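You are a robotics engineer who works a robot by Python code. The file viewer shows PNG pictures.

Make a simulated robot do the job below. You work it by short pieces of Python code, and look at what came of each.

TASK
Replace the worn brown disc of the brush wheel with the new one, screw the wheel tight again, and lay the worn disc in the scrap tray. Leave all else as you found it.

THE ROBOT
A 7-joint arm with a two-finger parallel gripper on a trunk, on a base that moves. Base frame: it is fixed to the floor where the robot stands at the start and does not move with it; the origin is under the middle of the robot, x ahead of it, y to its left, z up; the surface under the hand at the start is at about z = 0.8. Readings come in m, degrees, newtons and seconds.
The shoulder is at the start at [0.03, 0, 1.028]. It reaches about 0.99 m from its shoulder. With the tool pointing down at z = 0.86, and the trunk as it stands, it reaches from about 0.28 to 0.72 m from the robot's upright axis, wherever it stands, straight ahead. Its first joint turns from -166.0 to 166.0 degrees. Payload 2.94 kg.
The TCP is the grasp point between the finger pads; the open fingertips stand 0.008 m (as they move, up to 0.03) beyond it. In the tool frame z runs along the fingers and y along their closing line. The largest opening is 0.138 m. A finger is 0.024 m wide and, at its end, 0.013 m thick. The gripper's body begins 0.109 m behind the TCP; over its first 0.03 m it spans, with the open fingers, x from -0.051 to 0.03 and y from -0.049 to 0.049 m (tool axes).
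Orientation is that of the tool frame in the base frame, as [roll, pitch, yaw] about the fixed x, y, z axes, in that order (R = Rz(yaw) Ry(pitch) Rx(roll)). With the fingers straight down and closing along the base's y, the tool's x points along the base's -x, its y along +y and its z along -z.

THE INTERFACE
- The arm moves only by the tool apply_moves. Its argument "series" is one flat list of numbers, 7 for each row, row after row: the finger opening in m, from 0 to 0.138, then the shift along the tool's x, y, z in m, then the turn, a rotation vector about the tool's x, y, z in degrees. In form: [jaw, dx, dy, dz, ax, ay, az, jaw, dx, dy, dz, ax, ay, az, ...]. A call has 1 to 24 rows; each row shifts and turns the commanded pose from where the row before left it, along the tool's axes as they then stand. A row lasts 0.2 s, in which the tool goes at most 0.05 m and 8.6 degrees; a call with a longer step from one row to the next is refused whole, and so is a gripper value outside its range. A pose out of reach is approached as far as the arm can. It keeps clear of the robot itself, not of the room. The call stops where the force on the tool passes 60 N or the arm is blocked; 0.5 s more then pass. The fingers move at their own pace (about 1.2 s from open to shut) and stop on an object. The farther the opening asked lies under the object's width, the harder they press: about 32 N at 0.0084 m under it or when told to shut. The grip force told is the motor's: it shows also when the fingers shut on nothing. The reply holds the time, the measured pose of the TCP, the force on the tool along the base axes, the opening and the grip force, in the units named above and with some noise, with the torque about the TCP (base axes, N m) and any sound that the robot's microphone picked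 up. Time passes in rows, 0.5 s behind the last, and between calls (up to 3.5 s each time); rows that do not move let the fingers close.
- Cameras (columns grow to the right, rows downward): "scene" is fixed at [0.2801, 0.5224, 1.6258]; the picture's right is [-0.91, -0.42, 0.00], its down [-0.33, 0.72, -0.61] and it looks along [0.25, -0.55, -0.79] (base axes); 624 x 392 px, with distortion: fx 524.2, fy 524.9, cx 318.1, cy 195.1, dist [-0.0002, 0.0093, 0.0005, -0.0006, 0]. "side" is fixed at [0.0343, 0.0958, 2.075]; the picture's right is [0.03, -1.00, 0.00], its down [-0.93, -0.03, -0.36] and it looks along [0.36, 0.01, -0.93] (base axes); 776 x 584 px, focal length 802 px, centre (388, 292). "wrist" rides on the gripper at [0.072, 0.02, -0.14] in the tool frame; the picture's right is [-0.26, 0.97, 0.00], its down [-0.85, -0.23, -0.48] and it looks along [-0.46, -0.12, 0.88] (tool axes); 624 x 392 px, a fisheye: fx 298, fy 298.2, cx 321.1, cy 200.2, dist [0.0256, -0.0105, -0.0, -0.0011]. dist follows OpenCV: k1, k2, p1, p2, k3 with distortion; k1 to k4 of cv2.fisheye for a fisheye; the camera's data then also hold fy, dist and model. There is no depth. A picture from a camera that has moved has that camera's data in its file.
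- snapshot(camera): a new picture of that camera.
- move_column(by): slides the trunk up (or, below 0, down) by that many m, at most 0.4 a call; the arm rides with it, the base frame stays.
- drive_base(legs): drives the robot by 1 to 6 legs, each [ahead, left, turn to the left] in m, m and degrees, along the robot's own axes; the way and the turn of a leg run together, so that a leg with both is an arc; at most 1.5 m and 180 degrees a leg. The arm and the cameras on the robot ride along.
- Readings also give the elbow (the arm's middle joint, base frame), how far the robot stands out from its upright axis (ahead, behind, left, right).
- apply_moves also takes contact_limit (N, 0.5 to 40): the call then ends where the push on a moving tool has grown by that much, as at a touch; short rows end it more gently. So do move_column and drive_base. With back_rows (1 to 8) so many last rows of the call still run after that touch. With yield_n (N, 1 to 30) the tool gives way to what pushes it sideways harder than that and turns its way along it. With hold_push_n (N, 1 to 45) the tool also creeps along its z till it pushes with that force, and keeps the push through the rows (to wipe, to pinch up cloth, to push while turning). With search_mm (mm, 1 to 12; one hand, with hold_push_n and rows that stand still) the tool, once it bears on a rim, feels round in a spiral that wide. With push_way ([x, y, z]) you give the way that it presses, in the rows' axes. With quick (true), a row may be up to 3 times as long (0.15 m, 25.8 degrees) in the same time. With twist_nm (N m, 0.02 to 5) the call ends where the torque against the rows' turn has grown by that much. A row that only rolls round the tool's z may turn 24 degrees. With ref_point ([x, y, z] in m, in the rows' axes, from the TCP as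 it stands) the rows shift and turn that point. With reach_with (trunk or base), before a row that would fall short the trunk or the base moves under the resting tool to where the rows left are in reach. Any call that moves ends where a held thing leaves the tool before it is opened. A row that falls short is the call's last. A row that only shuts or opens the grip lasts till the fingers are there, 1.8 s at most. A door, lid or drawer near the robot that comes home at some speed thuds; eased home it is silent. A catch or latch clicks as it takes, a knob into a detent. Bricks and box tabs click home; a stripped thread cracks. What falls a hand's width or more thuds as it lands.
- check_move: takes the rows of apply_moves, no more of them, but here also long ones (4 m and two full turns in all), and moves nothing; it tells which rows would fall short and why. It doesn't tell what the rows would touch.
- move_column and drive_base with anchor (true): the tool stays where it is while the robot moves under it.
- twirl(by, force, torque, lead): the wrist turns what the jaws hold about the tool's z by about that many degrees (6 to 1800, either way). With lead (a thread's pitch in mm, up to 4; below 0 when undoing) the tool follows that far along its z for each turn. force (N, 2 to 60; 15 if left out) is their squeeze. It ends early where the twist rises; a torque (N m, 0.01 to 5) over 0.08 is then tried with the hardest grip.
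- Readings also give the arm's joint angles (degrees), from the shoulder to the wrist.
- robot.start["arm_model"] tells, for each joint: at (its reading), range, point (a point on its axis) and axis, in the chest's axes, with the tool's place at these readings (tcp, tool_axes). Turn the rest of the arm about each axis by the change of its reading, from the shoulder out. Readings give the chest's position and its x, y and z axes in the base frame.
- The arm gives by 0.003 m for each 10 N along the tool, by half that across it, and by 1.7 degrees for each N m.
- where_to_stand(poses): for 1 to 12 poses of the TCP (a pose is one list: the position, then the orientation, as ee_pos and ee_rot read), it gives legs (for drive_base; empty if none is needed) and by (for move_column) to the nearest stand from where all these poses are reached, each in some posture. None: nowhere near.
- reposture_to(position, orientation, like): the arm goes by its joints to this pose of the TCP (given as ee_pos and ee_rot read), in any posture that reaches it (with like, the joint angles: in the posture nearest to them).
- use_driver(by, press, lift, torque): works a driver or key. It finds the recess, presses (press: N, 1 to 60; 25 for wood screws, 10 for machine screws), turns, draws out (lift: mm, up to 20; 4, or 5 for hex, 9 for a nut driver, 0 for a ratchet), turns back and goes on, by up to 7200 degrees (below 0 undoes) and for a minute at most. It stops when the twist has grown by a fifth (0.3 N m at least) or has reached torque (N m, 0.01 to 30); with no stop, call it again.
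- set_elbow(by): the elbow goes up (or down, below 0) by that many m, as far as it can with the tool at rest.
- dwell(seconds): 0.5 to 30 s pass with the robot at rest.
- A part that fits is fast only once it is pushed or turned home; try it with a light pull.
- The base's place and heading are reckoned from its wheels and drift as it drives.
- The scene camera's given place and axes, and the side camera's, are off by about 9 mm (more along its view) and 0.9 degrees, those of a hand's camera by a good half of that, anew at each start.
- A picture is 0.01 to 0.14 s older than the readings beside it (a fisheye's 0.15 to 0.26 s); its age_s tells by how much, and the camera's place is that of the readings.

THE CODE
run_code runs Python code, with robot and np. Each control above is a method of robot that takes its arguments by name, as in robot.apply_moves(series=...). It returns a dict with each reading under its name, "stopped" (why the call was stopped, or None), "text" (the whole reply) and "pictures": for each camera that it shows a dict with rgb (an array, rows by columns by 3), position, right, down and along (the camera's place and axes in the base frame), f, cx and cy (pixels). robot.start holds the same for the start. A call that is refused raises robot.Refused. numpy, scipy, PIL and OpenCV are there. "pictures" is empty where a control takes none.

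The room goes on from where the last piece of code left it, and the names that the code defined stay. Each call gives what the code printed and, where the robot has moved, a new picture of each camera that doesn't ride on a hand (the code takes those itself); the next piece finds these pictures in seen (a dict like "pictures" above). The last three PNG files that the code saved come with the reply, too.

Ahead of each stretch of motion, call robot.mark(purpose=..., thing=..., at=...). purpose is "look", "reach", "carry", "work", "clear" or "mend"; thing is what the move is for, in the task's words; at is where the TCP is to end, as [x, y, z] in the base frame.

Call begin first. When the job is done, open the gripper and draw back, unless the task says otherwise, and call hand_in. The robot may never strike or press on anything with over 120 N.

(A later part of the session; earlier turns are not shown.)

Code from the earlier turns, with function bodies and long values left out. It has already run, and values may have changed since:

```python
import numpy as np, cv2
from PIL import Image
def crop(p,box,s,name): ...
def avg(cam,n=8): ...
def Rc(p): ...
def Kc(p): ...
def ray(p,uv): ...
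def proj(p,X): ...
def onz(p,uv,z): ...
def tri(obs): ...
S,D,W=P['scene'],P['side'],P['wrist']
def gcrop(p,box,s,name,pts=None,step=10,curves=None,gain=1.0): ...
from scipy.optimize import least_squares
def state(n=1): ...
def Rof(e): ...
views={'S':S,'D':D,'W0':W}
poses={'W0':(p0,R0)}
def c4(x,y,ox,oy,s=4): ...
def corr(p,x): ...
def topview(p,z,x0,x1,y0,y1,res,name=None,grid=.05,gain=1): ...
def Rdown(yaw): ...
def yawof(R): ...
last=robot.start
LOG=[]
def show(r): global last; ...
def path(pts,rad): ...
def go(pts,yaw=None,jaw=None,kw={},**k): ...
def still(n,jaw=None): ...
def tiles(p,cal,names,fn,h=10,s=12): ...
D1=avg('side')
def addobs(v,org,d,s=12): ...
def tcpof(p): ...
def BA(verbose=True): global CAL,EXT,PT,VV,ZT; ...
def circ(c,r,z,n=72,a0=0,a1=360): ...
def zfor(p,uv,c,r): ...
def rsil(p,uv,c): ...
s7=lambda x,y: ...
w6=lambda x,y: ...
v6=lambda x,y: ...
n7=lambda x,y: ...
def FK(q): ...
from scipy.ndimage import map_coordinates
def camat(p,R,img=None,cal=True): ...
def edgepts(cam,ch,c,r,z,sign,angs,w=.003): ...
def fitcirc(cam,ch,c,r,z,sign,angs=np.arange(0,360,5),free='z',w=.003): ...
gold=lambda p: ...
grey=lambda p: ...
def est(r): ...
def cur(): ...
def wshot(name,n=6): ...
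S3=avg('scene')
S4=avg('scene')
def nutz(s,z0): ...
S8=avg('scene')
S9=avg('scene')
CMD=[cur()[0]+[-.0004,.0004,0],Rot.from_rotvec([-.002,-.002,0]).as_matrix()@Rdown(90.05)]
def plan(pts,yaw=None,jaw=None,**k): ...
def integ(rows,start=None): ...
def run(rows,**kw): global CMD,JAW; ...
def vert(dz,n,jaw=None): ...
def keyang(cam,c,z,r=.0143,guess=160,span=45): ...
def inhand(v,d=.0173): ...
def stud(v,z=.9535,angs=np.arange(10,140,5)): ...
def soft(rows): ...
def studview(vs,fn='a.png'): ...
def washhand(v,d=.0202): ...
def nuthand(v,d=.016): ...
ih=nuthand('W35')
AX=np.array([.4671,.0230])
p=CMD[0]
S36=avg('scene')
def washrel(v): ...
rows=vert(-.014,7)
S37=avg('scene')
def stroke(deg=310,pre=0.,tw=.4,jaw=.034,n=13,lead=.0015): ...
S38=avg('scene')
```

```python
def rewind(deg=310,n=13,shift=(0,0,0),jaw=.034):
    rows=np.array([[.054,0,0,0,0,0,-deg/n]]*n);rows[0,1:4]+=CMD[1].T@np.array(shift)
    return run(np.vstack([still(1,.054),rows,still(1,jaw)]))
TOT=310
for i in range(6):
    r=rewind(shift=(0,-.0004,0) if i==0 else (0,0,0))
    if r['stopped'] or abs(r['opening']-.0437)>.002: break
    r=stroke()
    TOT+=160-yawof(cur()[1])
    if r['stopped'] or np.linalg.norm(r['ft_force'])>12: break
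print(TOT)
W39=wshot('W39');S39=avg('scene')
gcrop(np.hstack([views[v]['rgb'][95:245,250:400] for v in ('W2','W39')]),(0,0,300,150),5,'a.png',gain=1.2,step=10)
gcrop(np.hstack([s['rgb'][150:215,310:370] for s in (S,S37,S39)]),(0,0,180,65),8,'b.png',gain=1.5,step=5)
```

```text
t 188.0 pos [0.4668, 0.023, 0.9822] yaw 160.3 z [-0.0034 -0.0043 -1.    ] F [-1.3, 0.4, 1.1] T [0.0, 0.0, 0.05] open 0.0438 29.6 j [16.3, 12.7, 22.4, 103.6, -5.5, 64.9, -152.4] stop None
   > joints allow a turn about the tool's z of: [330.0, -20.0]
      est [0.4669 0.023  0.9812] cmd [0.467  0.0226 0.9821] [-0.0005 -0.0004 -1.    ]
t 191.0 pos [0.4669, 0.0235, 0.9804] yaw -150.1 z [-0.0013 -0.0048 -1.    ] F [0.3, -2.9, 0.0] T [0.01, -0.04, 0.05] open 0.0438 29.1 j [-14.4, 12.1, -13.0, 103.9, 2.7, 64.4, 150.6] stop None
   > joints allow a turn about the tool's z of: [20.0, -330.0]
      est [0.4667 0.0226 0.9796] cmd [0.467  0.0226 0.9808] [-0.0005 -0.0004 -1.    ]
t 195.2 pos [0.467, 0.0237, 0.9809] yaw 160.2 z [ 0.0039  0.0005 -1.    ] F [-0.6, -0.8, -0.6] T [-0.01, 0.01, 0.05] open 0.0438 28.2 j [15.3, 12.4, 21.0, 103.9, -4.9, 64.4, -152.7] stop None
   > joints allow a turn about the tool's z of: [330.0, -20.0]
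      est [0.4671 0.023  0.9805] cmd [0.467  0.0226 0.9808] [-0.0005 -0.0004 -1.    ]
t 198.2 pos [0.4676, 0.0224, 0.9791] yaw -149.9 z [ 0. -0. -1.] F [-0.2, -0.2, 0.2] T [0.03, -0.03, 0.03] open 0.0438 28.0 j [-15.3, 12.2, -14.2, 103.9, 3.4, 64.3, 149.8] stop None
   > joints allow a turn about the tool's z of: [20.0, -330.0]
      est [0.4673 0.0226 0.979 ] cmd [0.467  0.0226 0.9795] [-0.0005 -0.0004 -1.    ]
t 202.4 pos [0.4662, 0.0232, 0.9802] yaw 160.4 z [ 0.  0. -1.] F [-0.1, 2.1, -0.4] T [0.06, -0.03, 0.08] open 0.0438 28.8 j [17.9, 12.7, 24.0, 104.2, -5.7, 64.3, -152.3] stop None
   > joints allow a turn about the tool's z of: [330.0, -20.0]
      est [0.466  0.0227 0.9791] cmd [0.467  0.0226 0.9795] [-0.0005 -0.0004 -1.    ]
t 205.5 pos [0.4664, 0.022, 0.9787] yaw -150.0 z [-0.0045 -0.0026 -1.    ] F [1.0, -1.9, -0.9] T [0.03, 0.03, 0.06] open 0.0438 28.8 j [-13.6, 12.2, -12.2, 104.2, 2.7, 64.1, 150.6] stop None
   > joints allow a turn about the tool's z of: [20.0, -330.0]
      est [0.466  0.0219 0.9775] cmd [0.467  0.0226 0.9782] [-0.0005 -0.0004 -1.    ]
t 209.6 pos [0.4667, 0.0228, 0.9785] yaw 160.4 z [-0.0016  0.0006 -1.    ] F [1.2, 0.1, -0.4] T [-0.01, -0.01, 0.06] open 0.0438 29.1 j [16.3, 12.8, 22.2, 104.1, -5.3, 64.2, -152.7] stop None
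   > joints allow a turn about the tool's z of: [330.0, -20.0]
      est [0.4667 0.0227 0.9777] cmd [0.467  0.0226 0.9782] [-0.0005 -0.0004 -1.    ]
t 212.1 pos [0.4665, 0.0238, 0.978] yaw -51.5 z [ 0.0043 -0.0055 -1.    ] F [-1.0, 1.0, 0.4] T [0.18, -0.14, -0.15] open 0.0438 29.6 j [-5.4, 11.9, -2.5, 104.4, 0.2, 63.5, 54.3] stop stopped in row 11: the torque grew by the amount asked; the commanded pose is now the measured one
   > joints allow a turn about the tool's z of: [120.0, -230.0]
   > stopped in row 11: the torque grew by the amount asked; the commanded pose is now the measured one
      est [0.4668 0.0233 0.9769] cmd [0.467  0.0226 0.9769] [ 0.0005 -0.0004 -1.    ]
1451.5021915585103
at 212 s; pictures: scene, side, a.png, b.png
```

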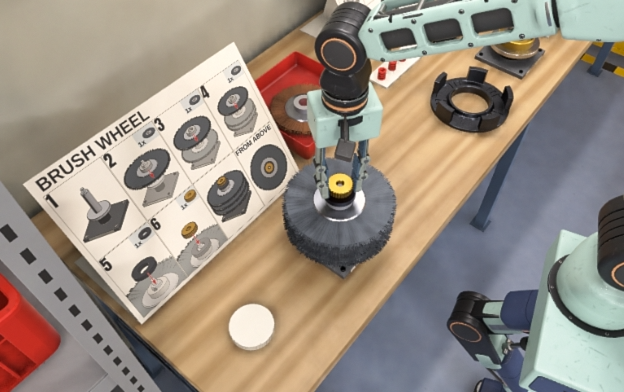

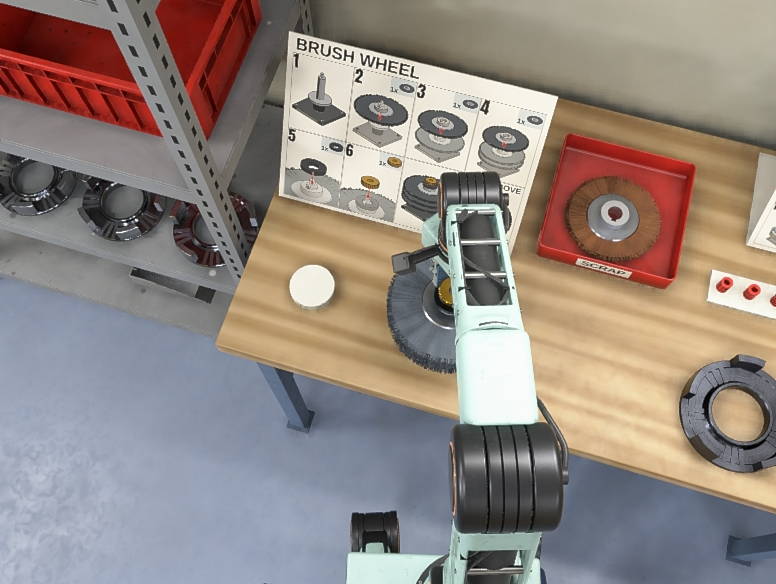

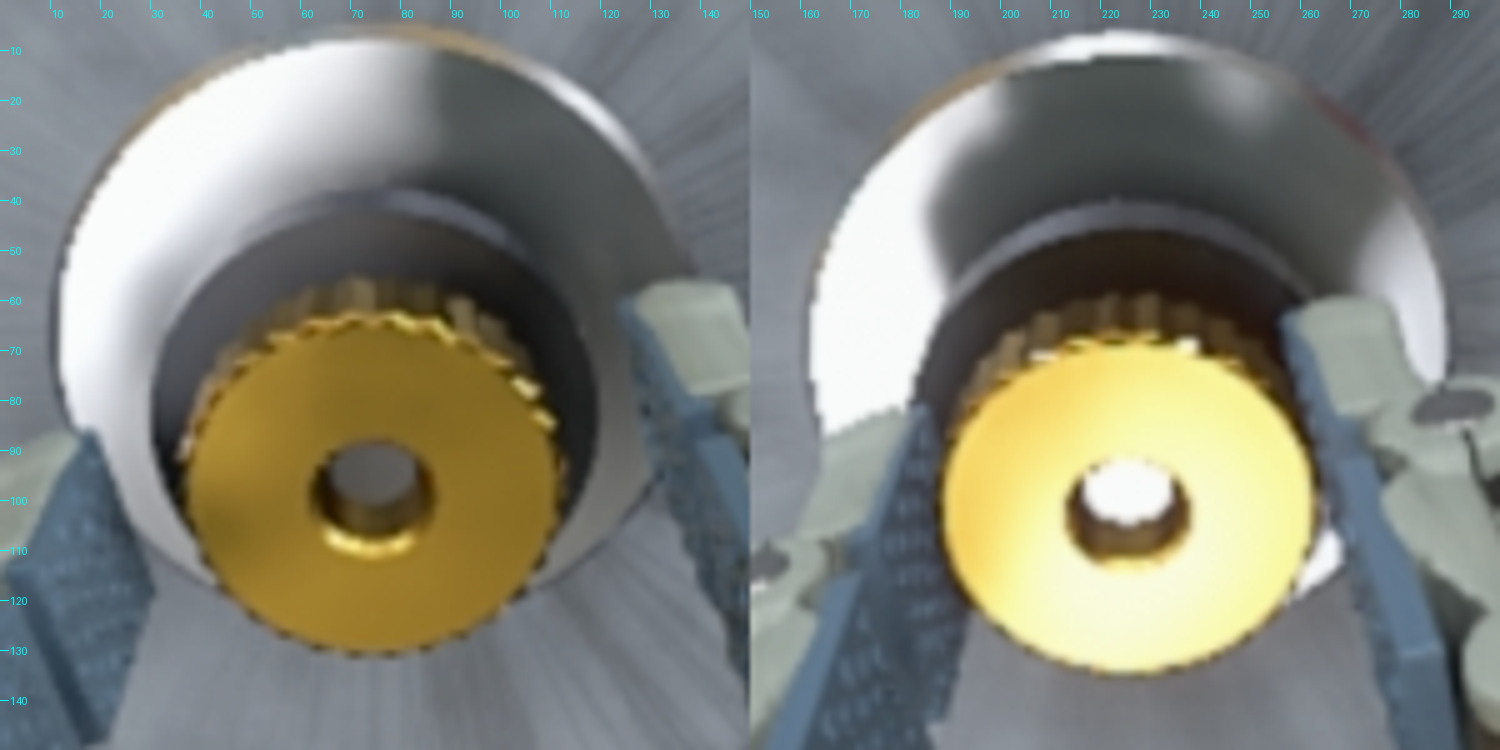

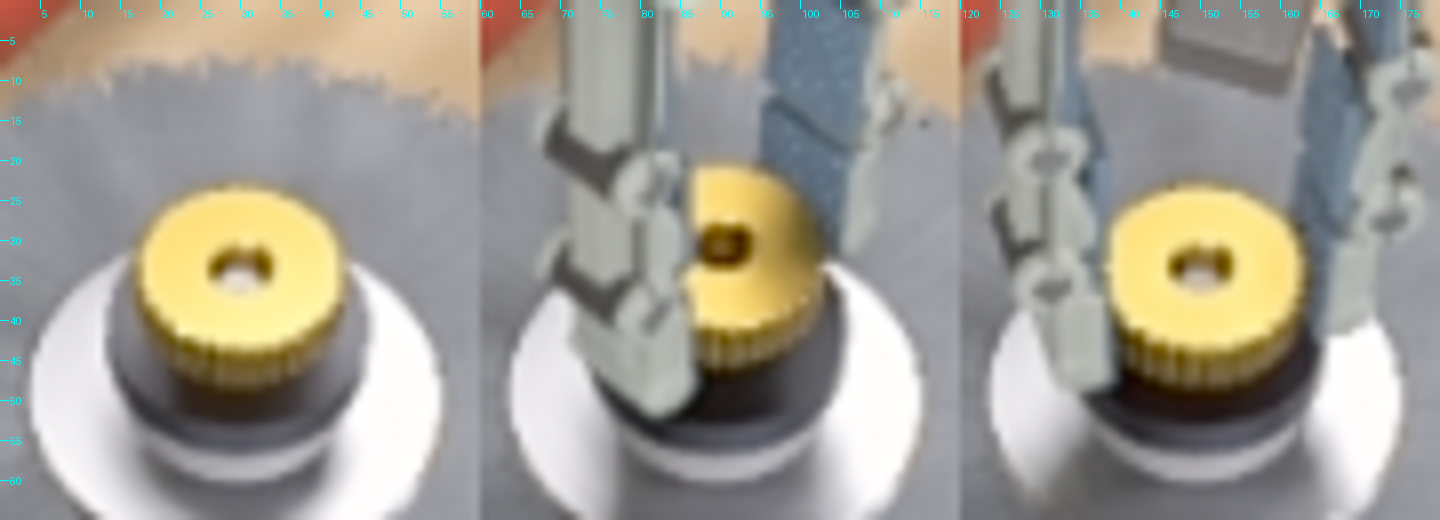

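```python
def nutshift(a,b,guess=0):
    yy,xx=np.mgrid[171:200,333:347].astype(float)
    out=[]
    for f in (gold,grey):
        A=f(a)[171:200,333:347];B=f(b)
        def res(x): return (map_coordinates(B,[yy+x[1],xx+x[0]],order=3)*x[2]+x[3]-A).ravel()
        s=least_squares(res,[0.01,guess+.01,1,0],loss='soft_l1',f_scale=5);out.append((s.x[:2],round(-s.x[1]/.381,2)))
    return out
for n,s_,g in [('S3',S3,0),('S4',S4,-1.6),('S37',S37,-2.8),('S39',S39,0)]: print(n,nutshift(S,s_,g))
gcrop(np.hstack([s['rgb'][168:212,322:358] for s in (S,S3,S39)]),(0,0,108,44),14,'b.png',gain=1.5,step=5)
gcrop(np.hstack([views[v]['rgb'][175:215,305:345] for v in ('W2','W3','W39')]),(0,0,120,40),12,'a.png',gain=1.5,step=5)
```

```text
S3 [(array([-0.0615, -0.2362]), np.float64(0.62)), (array([ 0.0316, -0.092 ]), np.float64(0.24))]
S4 [(array([-0.0334, -1.9028]), np.float64(4.99)), (array([ 0.1023, -1.7168]), np.float64(4.51))]
S37 [(array([ 2.8136, -2.549 ]), np.float64(6.69)), (array([ 0.4358, -2.3392]), np.float64(6.14))]
S39 [(array([-0.1227, -0.0785]), np.float64(0.21)), (array([-0.0006, -0.0023]), np.float64(0.01))]
at 212 s; pictures: b.png, a.png
```

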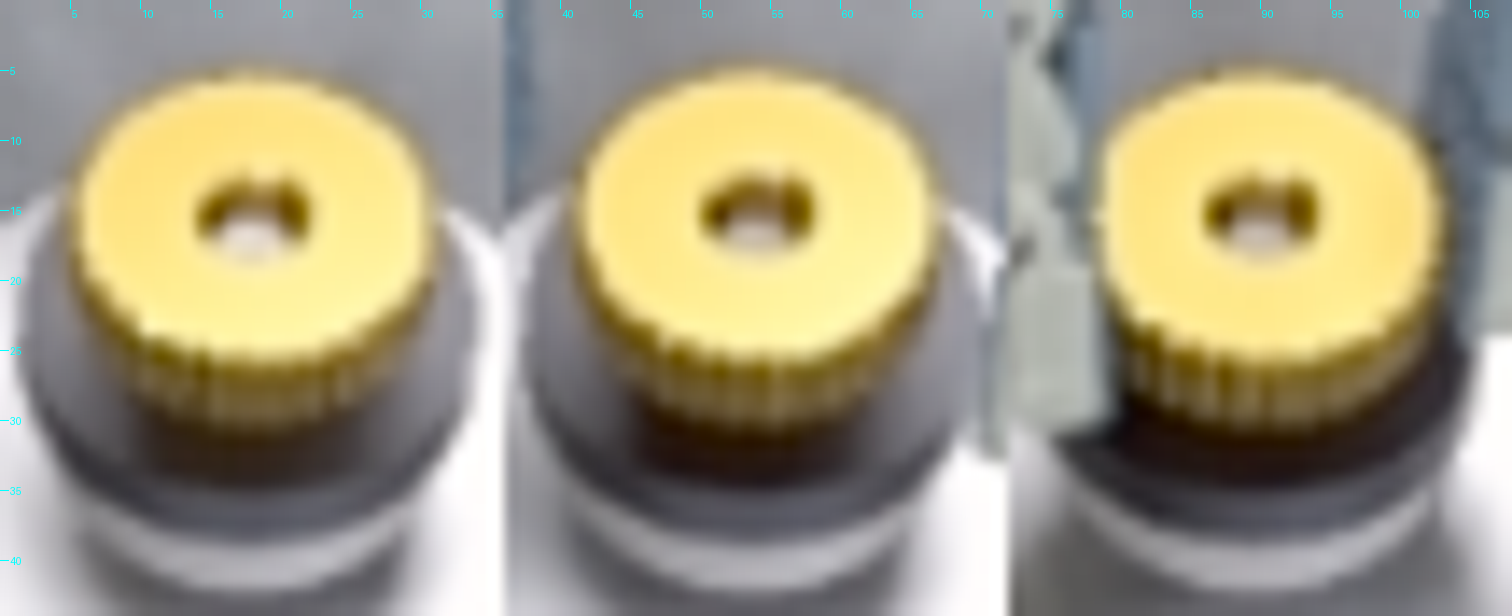

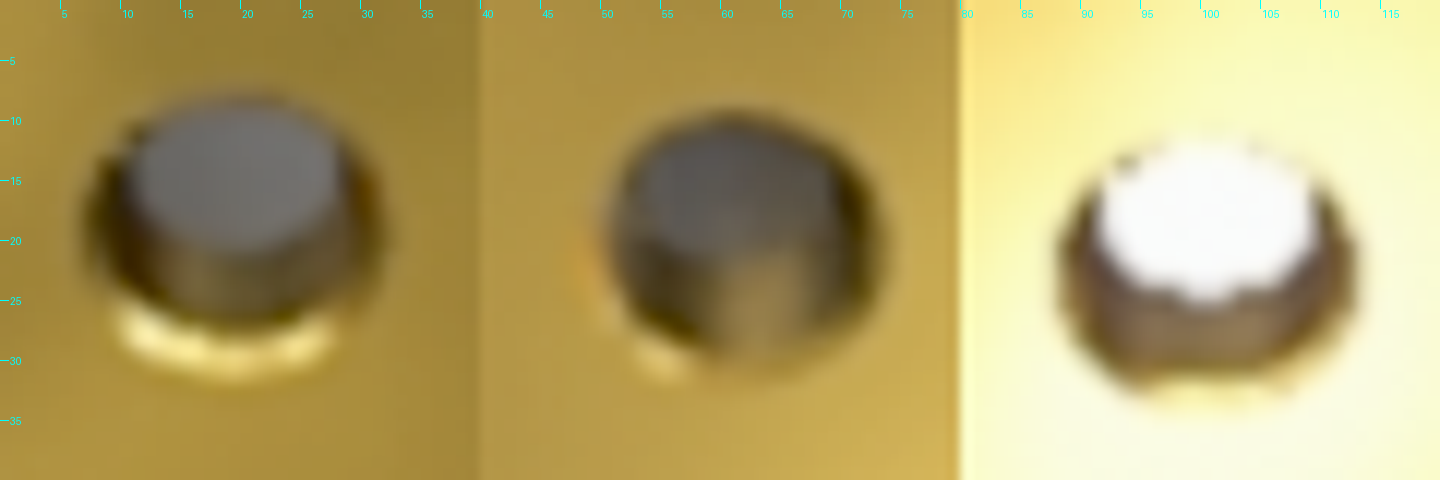

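```python
r=run([[0.0,0,0,0,0,0,2.5]]*10,twist_nm=1.2)
W40=wshot('W40');S40=avg('scene');print(nutshift(S,S40))
gcrop(np.hstack([views[v]['rgb'][135:245,270:380] for v in ('W39','W40')]),(0,0,220,110),7,'a.png',gain=1.2,step=10)
gcrop(np.hstack([s['rgb'][150:290,275:405] for s in (S,S40)]),(0,0,260,140),5,'b.png',gain=1.2,step=0)
```

```text
t 214.8 pos [0.4668, 0.0241, 0.9779] yaw -75.6 z [ 0.003  -0.0118 -0.9999] F [-0.4, -0.9, -0.5] T [0.0, -0.03, 0.37] open 0.0431 28.8 j [-8.1, 12.0, -5.2, 104.3, 0.4, 63.7, 78.5] stop None
   > joints allow a turn about the tool's z of: [100.0, -260.0]
      est [0.4667 0.0239 0.9769] cmd [0.467  0.0226 0.9769] [ 0.0005 -0.0004 -1.    ]
[(array([ 0.0276, -0.0638]), np.float64(0.17)), (array([-0.0322, -0.0045]), np.float64(0.01))]
at 215 s; pictures: scene, side, a.png, b.png
```

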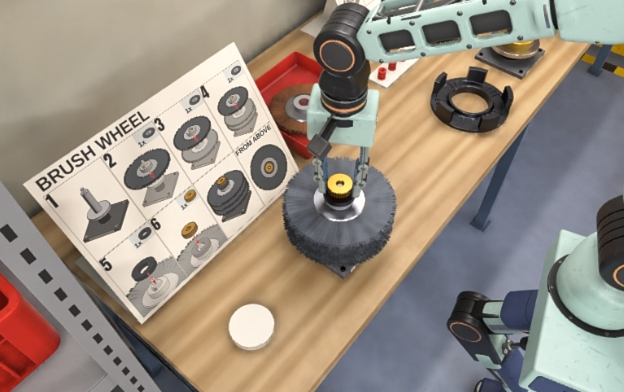

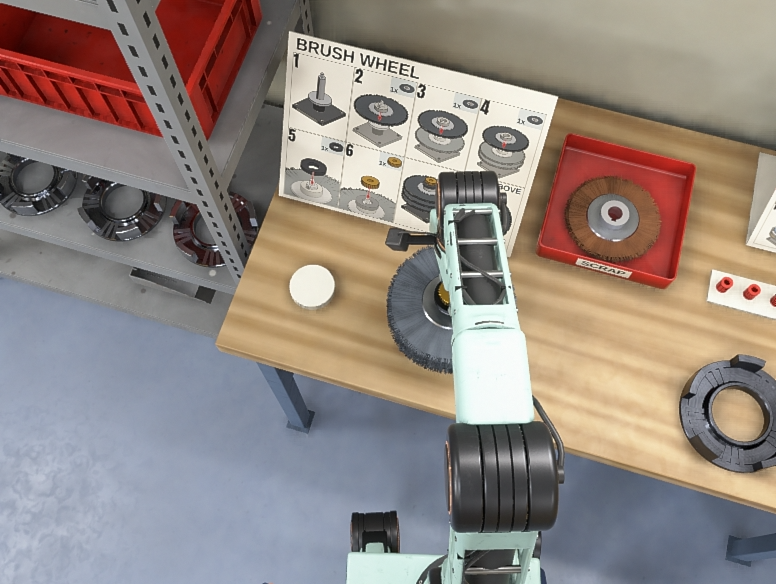

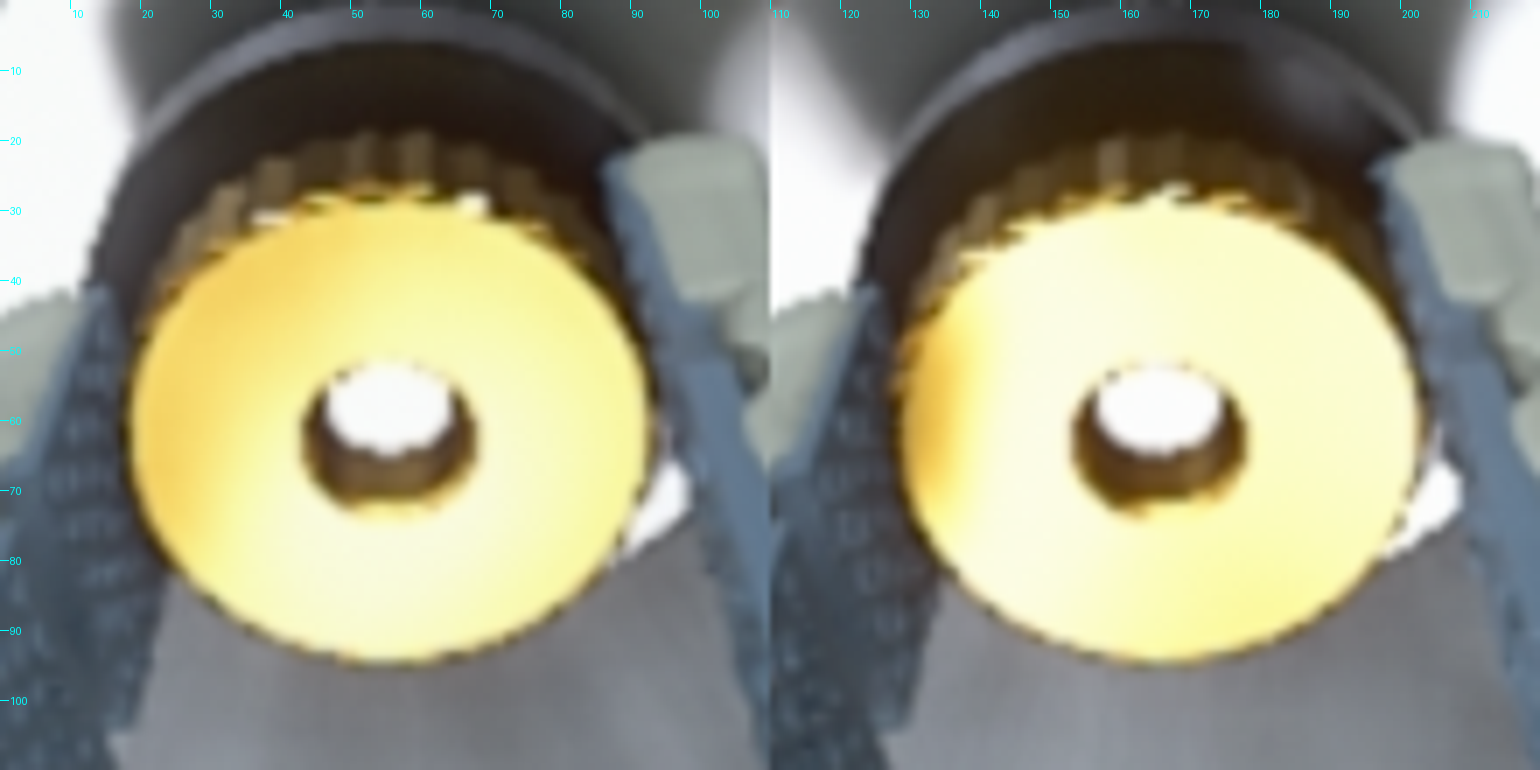

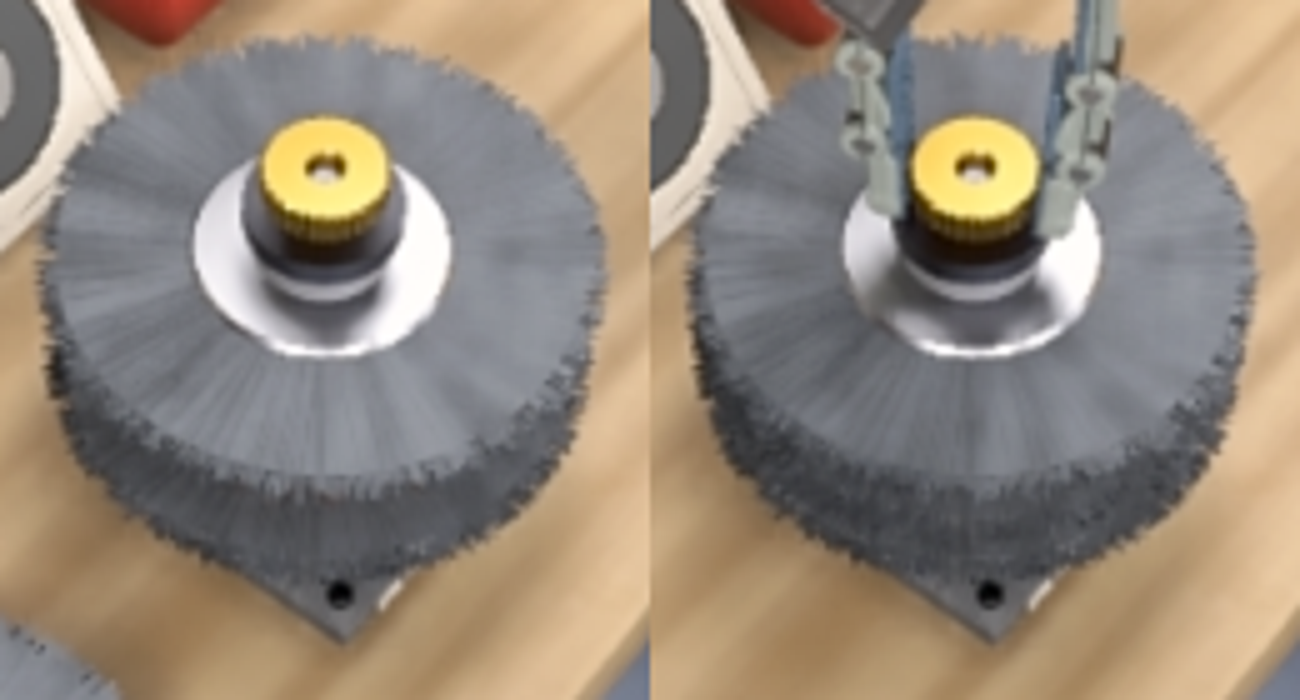

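```python
def knurl(cam,z=.955,r=.0218,span=55,c=None):
    c=np.array([.4677,.0235]) if c is None else c
    d=cam['position'][:2]-c;a0=np.degrees(np.arctan2(d[1],d[0]));a=np.arange(a0-span,a0+span,.5);v=0
    for zz in z+np.array([-.002,0,.002]):
        u=proj(cam,np.c_[c[0]+r*np.cos(np.radians(a)),c[1]+r*np.sin(np.radians(a)),np.full(len(a),zz)])
        v=v+map_coordinates(grey(cam),[u[:,1]-.5,u[:,0]-.5],order=3)/3
    from scipy.ndimage import gaussian_filter1d as gf
    return a,(v-gf(v,16))*np.hanning(len(a))
def phase(a,v,N):
    z=(v*np.exp(1j*N*np.radians(a))).sum();return round(np.degrees(np.angle(z))/N,2),round(abs(z))
cam=camat(np.zeros(3),Rdown(90),views['W34']);a=np.arange(-20,170,.5);c=nuthand('W34')[0]
u=proj(cam,np.c_[c[0]+.0215*np.cos(np.radians(a)),c[1]+.0215*np.sin(np.radians(a)),np.full(len(a),-.016)]);v=map_coordinates(grey(cam),[u[:,1]-.5,u[:,0]-.5],order=3);v=(v-v.mean())*np.hanning(len(a))
print([(N,phase(a,v,N)[1]) for N in range(24,40)])
N=max(range(24,40),key=lambda N:phase(a,v,N)[1])
for n,s_ in [('S',S),('S3',S3),('S4',S4),('S8',S8),('S37',S37),('S39',S39),('S40',S40)]: print(n,N,phase(*knurl(corr(s_,CAL['S'])),N))
gcrop(np.vstack([s['rgb'][186:202,324:356] for s in (S,S39,S40)]),(0,0,32,48),22,'b.png',gain=1.5,step=0)
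```

```text
[(24, 288), (25, 226), (26, 180), (27, 348), (28, 885), (29, 1573), (30, 1942), (31, 1715), (32, 1076), (33, 467), (34, 156), (35, 25), (36, 75), (37, 137), (38, 187), (39, 234)]
S 30 (np.float64(-3.63), 129)
S3 30 (np.float64(0.47), 155)
S4 30 (np.float64(0.91), 235)
S8 30 (np.float64(-1.39), 240)
S37 30 (np.float64(0.25), 166)
S39 30 (np.float64(1.3), 343)
S40 30 (np.float64(4.26), 107)
at 215 s; pictures: b.png
```

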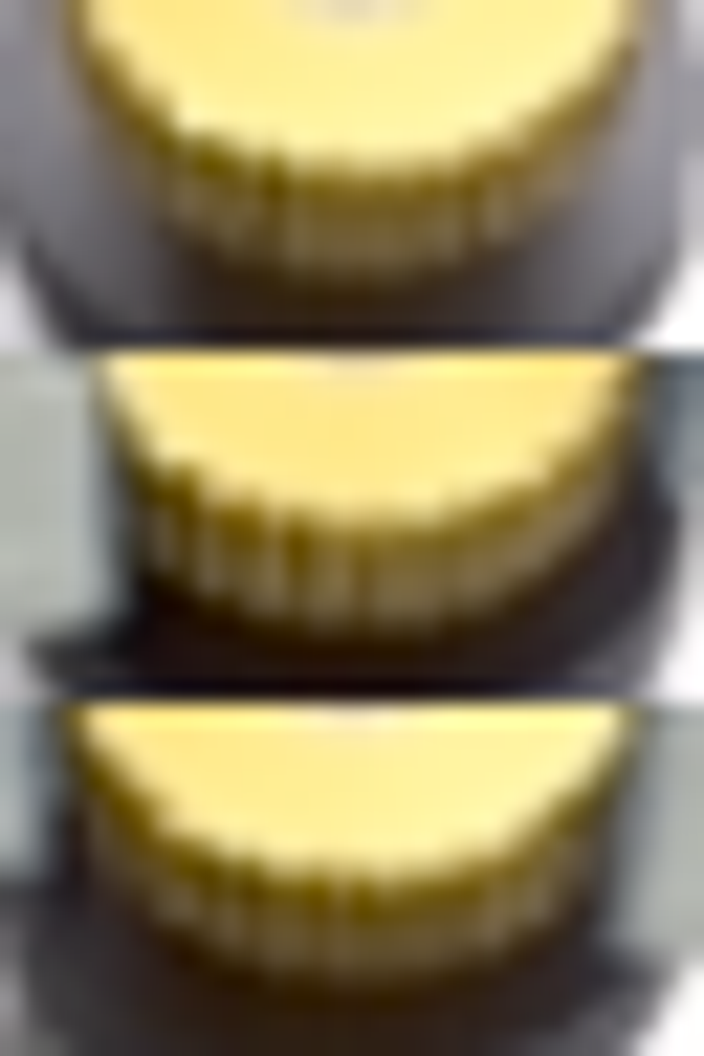

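```python
r=run([[0.0,0,0,0,0,0,2.0]]*4,twist_nm=1.0)
W41=wshot('W41');S41=avg('scene');print(nutshift(S,S41),phase(*knurl(corr(S41,CAL['S'])),30))
for v in ['W39','W40','W41']:
    cam=corr(views[v],CAL['W']);y=yawof(poses[v][1]);f=fitcirc(cam,grey(cam),AX,.021,.9615,-1,y+np.arange(-110,80,3),free='r');print(v,f[:2],phase(*knurl(cam,c=f[0]),30))
gcrop(np.vstack([s['rgb'][186:202,324:356] for s in (S39,S40,S41)]),(0,0,32,48),22,'b.png',gain=1.5,step=0)
```

```text
t 215.9 pos [0.4663, 0.0232, 0.9775] yaw -83.4 z [-0.0005 -0.0106 -0.9999] F [1.4, 0.2, -0.6] T [0.08, -0.05, 0.46] open 0.0436 29.0 j [-8.8, 12.0, -6.1, 104.2, 0.8, 63.9, 85.9] stop None
   > joints allow a turn about the tool's z of: [90.0, -270.0]
      est [0.4664 0.0236 0.9772] cmd [0.467  0.0226 0.9769] [ 0.0005 -0.0004 -1.    ]
[(array([-0.0288, -0.0196]), np.float64(0.05)), (array([-0.0351,  0.0413]), np.float64(-0.11))] (np.float64(3.89), 155)
W39 (array([0.4677, 0.0216]), np.float64(0.0207430205160333)) (np.float64(0.99), 259)
W40 (array([0.4669, 0.0218]), np.float64(0.020739029401745573)) (np.float64(4.13), 180)
W41 (array([0.4662, 0.0214]), np.float64(0.020766747218425186)) (np.float64(0.51), 273)
at 216 s; pictures: scene, side, b.png
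```

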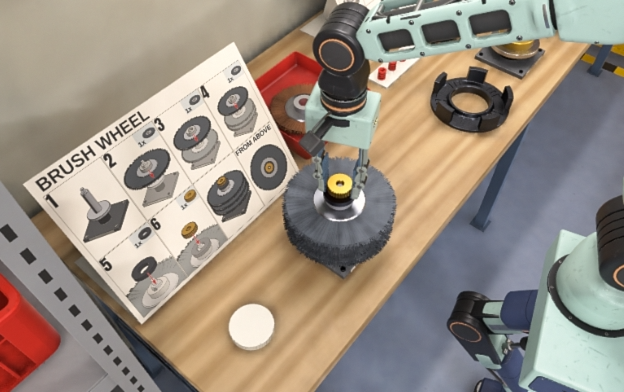

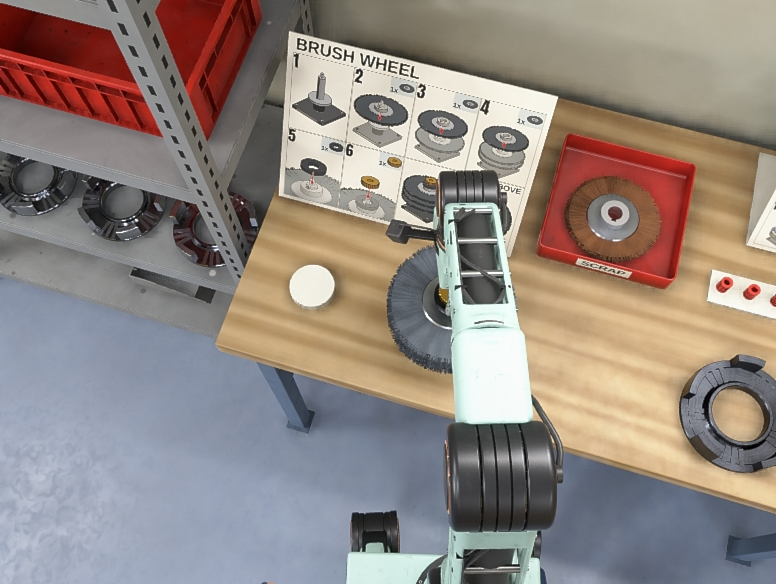

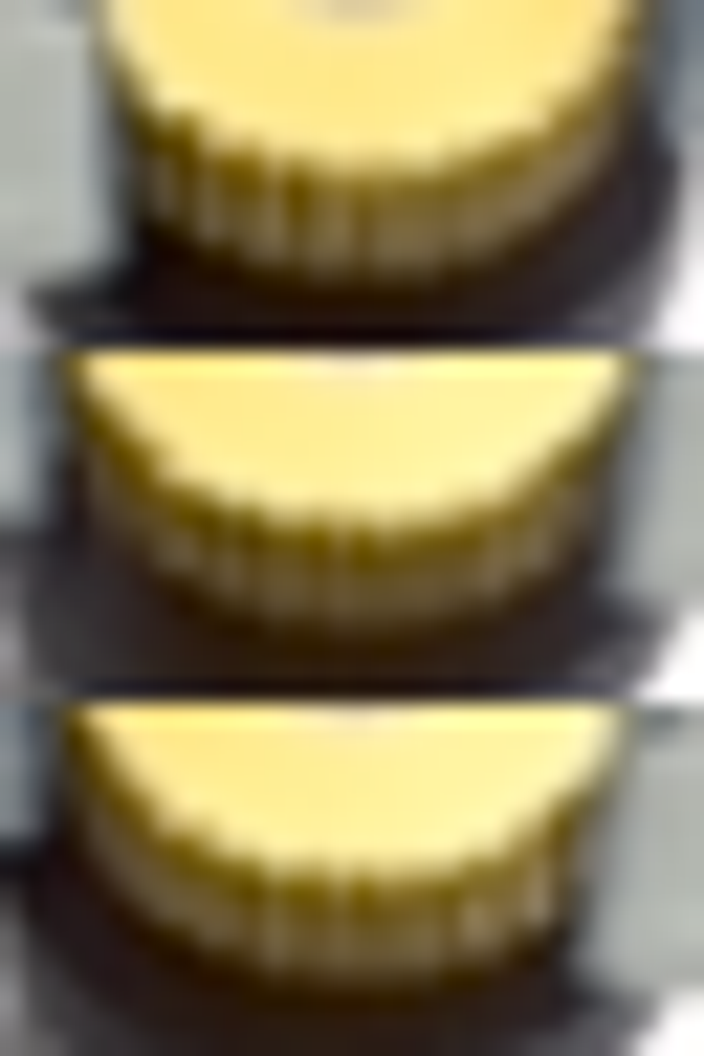

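```python
def polar(v,z=.9612):
    cam=corr(views[v],CAL['W']);y=yawof(poses[v][1]);f=fitcirc(cam,grey(cam) if v>'W38' and len(v)==3 else gold(cam),AX,.021,z,-1,y+np.arange(-110,80,3),free='r');c=f[0]
    a=np.radians(np.arange(-180,180,.25));r=np.linspace(.0235,.019,60)[:,None]
    u=proj(cam,np.c_[(c[0]+r*np.cos(a)).ravel(),(c[1]+r*np.sin(a)).ravel(),np.full(r.size*a.size,z)]).reshape(60,-1,2)-.5
    im=cv2.remap(cam['rgb'],u[...,0].astype('f4'),u[...,1].astype('f4'),cv2.INTER_CUBIC)
    aa=y-15+np.arange(-60,60,.5);u=proj(cam,np.c_[c[0]+.0216*np.cos(np.radians(aa)),c[1]+.0216*np.sin(np.radians(aa)),np.full(len(aa),z)]);w=map_coordinates(grey(cam),[u[:,1]-.5,u[:,0]-.5],order=3)
    print(v,round(y,1),phase(aa,(w-w.mean())*np.hanning(len(aa)),30))
    return im
Image.fromarray(np.vstack([polar(v) for v in ['W1','W2','W3','W39','W40','W41']])).resize((1440,720)).save('a.png')
```

```text
W1 -0.0 (np.float64(-2.48), 887)
W2 0.0 (np.float64(-2.75), 863)
W3 89.9 (np.float64(2.99), 766)
W39 -51.5 (np.float64(3.64), 385)
W40 -75.6 (np.float64(-5.06), 451)
W41 -83.4 (np.float64(4.65), 570)
at 216 s; pictures: a.png
```

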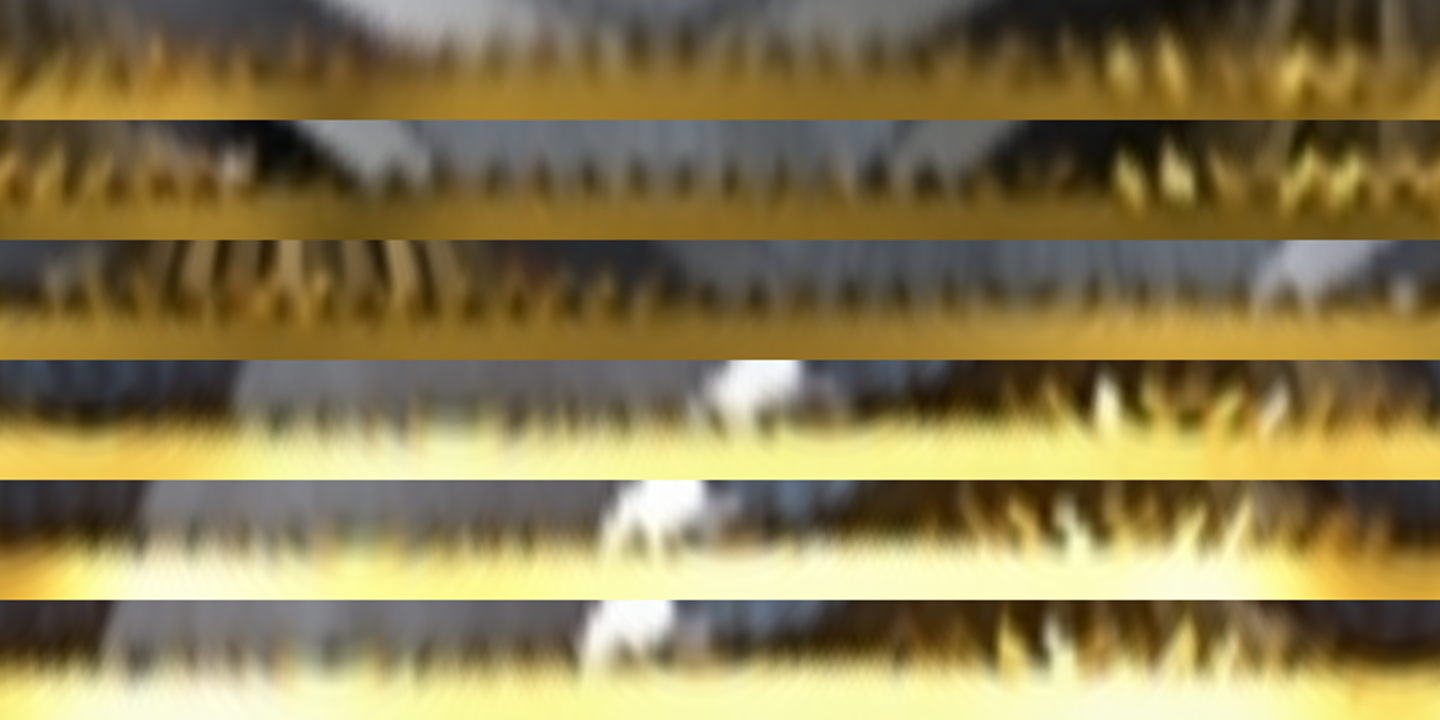

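```python
r=show(robot.twirl(by=30,force=60,torque=1.0,lead=1.75))
JAW=r['opening'];CMD=list(cur())
W42=wshot('W42');S42=avg('scene');print(nutshift(S,S42),phase(*knurl(corr(S42,CAL['S'])),30));polar('W42');
gcrop(np.hstack([s['rgb'][150:290,275:405] for s in (S,S42)]),(0,0,260,140),5,'b.png',gain=1.2,step=0)
```

```text
t 219.3 pos [0.4676, 0.0233, 0.9776] yaw -114.5 z [-0.0035 -0.0118 -0.9999] F [0.1, 0.3, -0.1] T [0.0, -0.02, 0.0] open 0.0644 0.1 j [-11.9, 12.4, -9.7, 103.8, 1.5, 64.2, 116.3] stop None
   > mean force: [-0.05, 0.16, -0.68]
   > fingers rolled: 30.0
   > strokes: 1
[(array([-0.0717, -0.016 ]), np.float64(0.04)), (array([-0.043 ,  0.0248]), np.float64(-0.07))] (np.float64(2.86), 315)
W42 -114.5 (np.float64(5.79), 867)
at 219 s; pictures: scene, side, b.png
```

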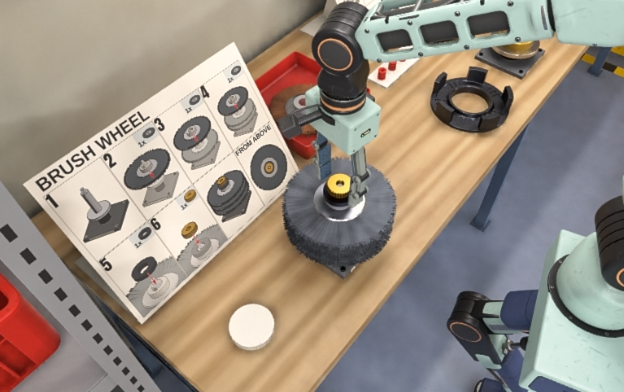

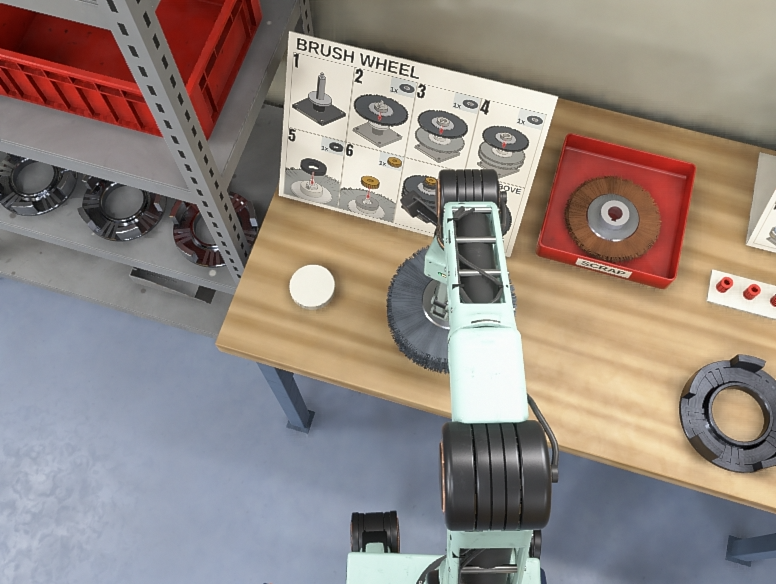

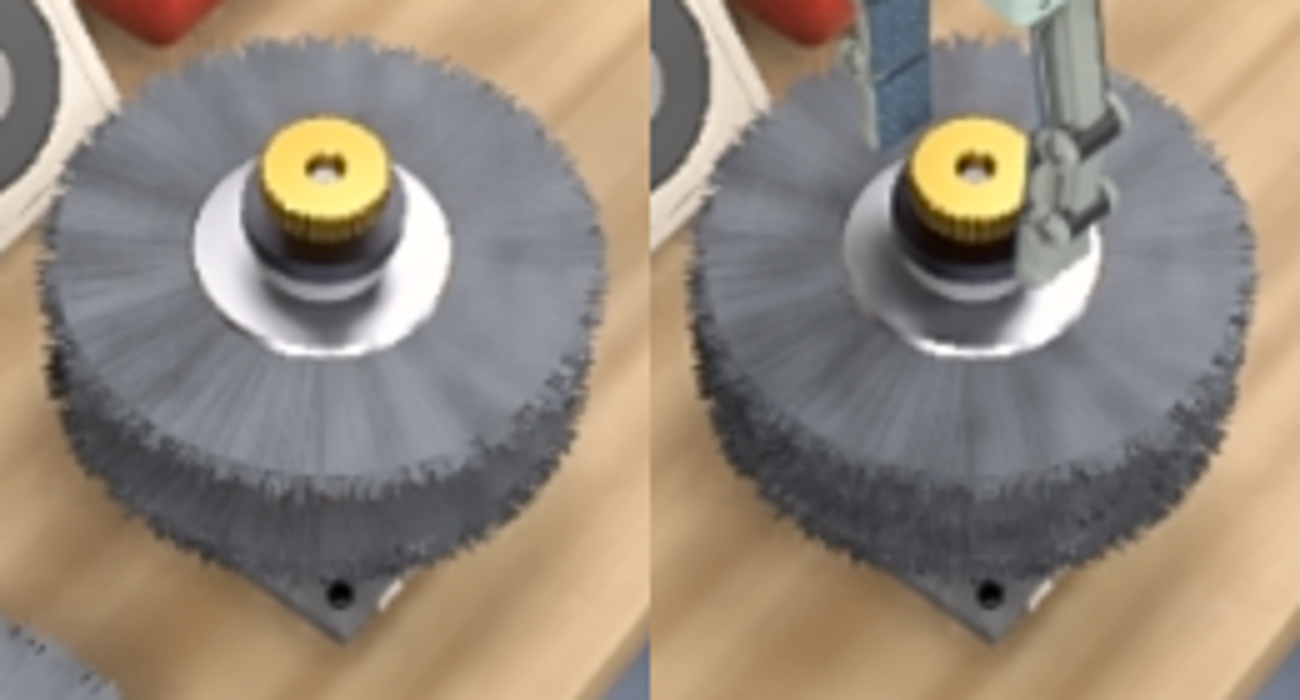

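```python
robot.mark(purpose='clear',thing='brush wheel',at=[.42,-.15,1.08])
p=CMD[0]
go([[p[0],p[1],1.075],[.42,-.15,1.08]],-100,.138,rad=[.05],step=.04,rotspan=(.2,1),jawspan=(.15,1))
SE=avg('scene');DE=avg('side');WE=wshot('WE')
gcrop(np.hstack([s['rgb'][30:300,240:420] for s in (S,SE)]),(0,0,360,270),4,'a.png',gain=1.2,step=0)
d=np.abs(SE['rgb'].astype(int)-S['rgb']).max(2);Image.fromarray(np.clip(d*3,0,255).astype(np.uint8)).resize((1248,784)).save('b.png')
d=np.abs(DE['rgb'].astype(int)-D1['rgb']).max(2);Image.fromarray(np.clip(d*3,0,255).astype(np.uint8)).save('c.png')
print([l for r in LOG for l in r['text'].split('\n') if 'sound' in l.lower() or 'heard' in l.lower()])
```

```text
t 221.5 pos [0.421, -0.1504, 1.0803] yaw -99.9 z [ 0.0034 -0.0006 -1.    ] F [0.1, 0.3, 0.1] T [-0.02, -0.01, 0.03] open 0.1374 0.2 j [3.4, 5.5, -19.2, 95.5, 1.9, 79.1, 77.2] stop None
   > joints allow a turn about the tool's z of: [90.0, -250.0]
      est [ 0.4204 -0.1504  1.0797] cmd [ 0.4202 -0.1501  1.0799] [ 0.0007 -0.0001 -1.    ]
[]
at 222 s; pictures: scene, side, a.png, b.png, c.png
```

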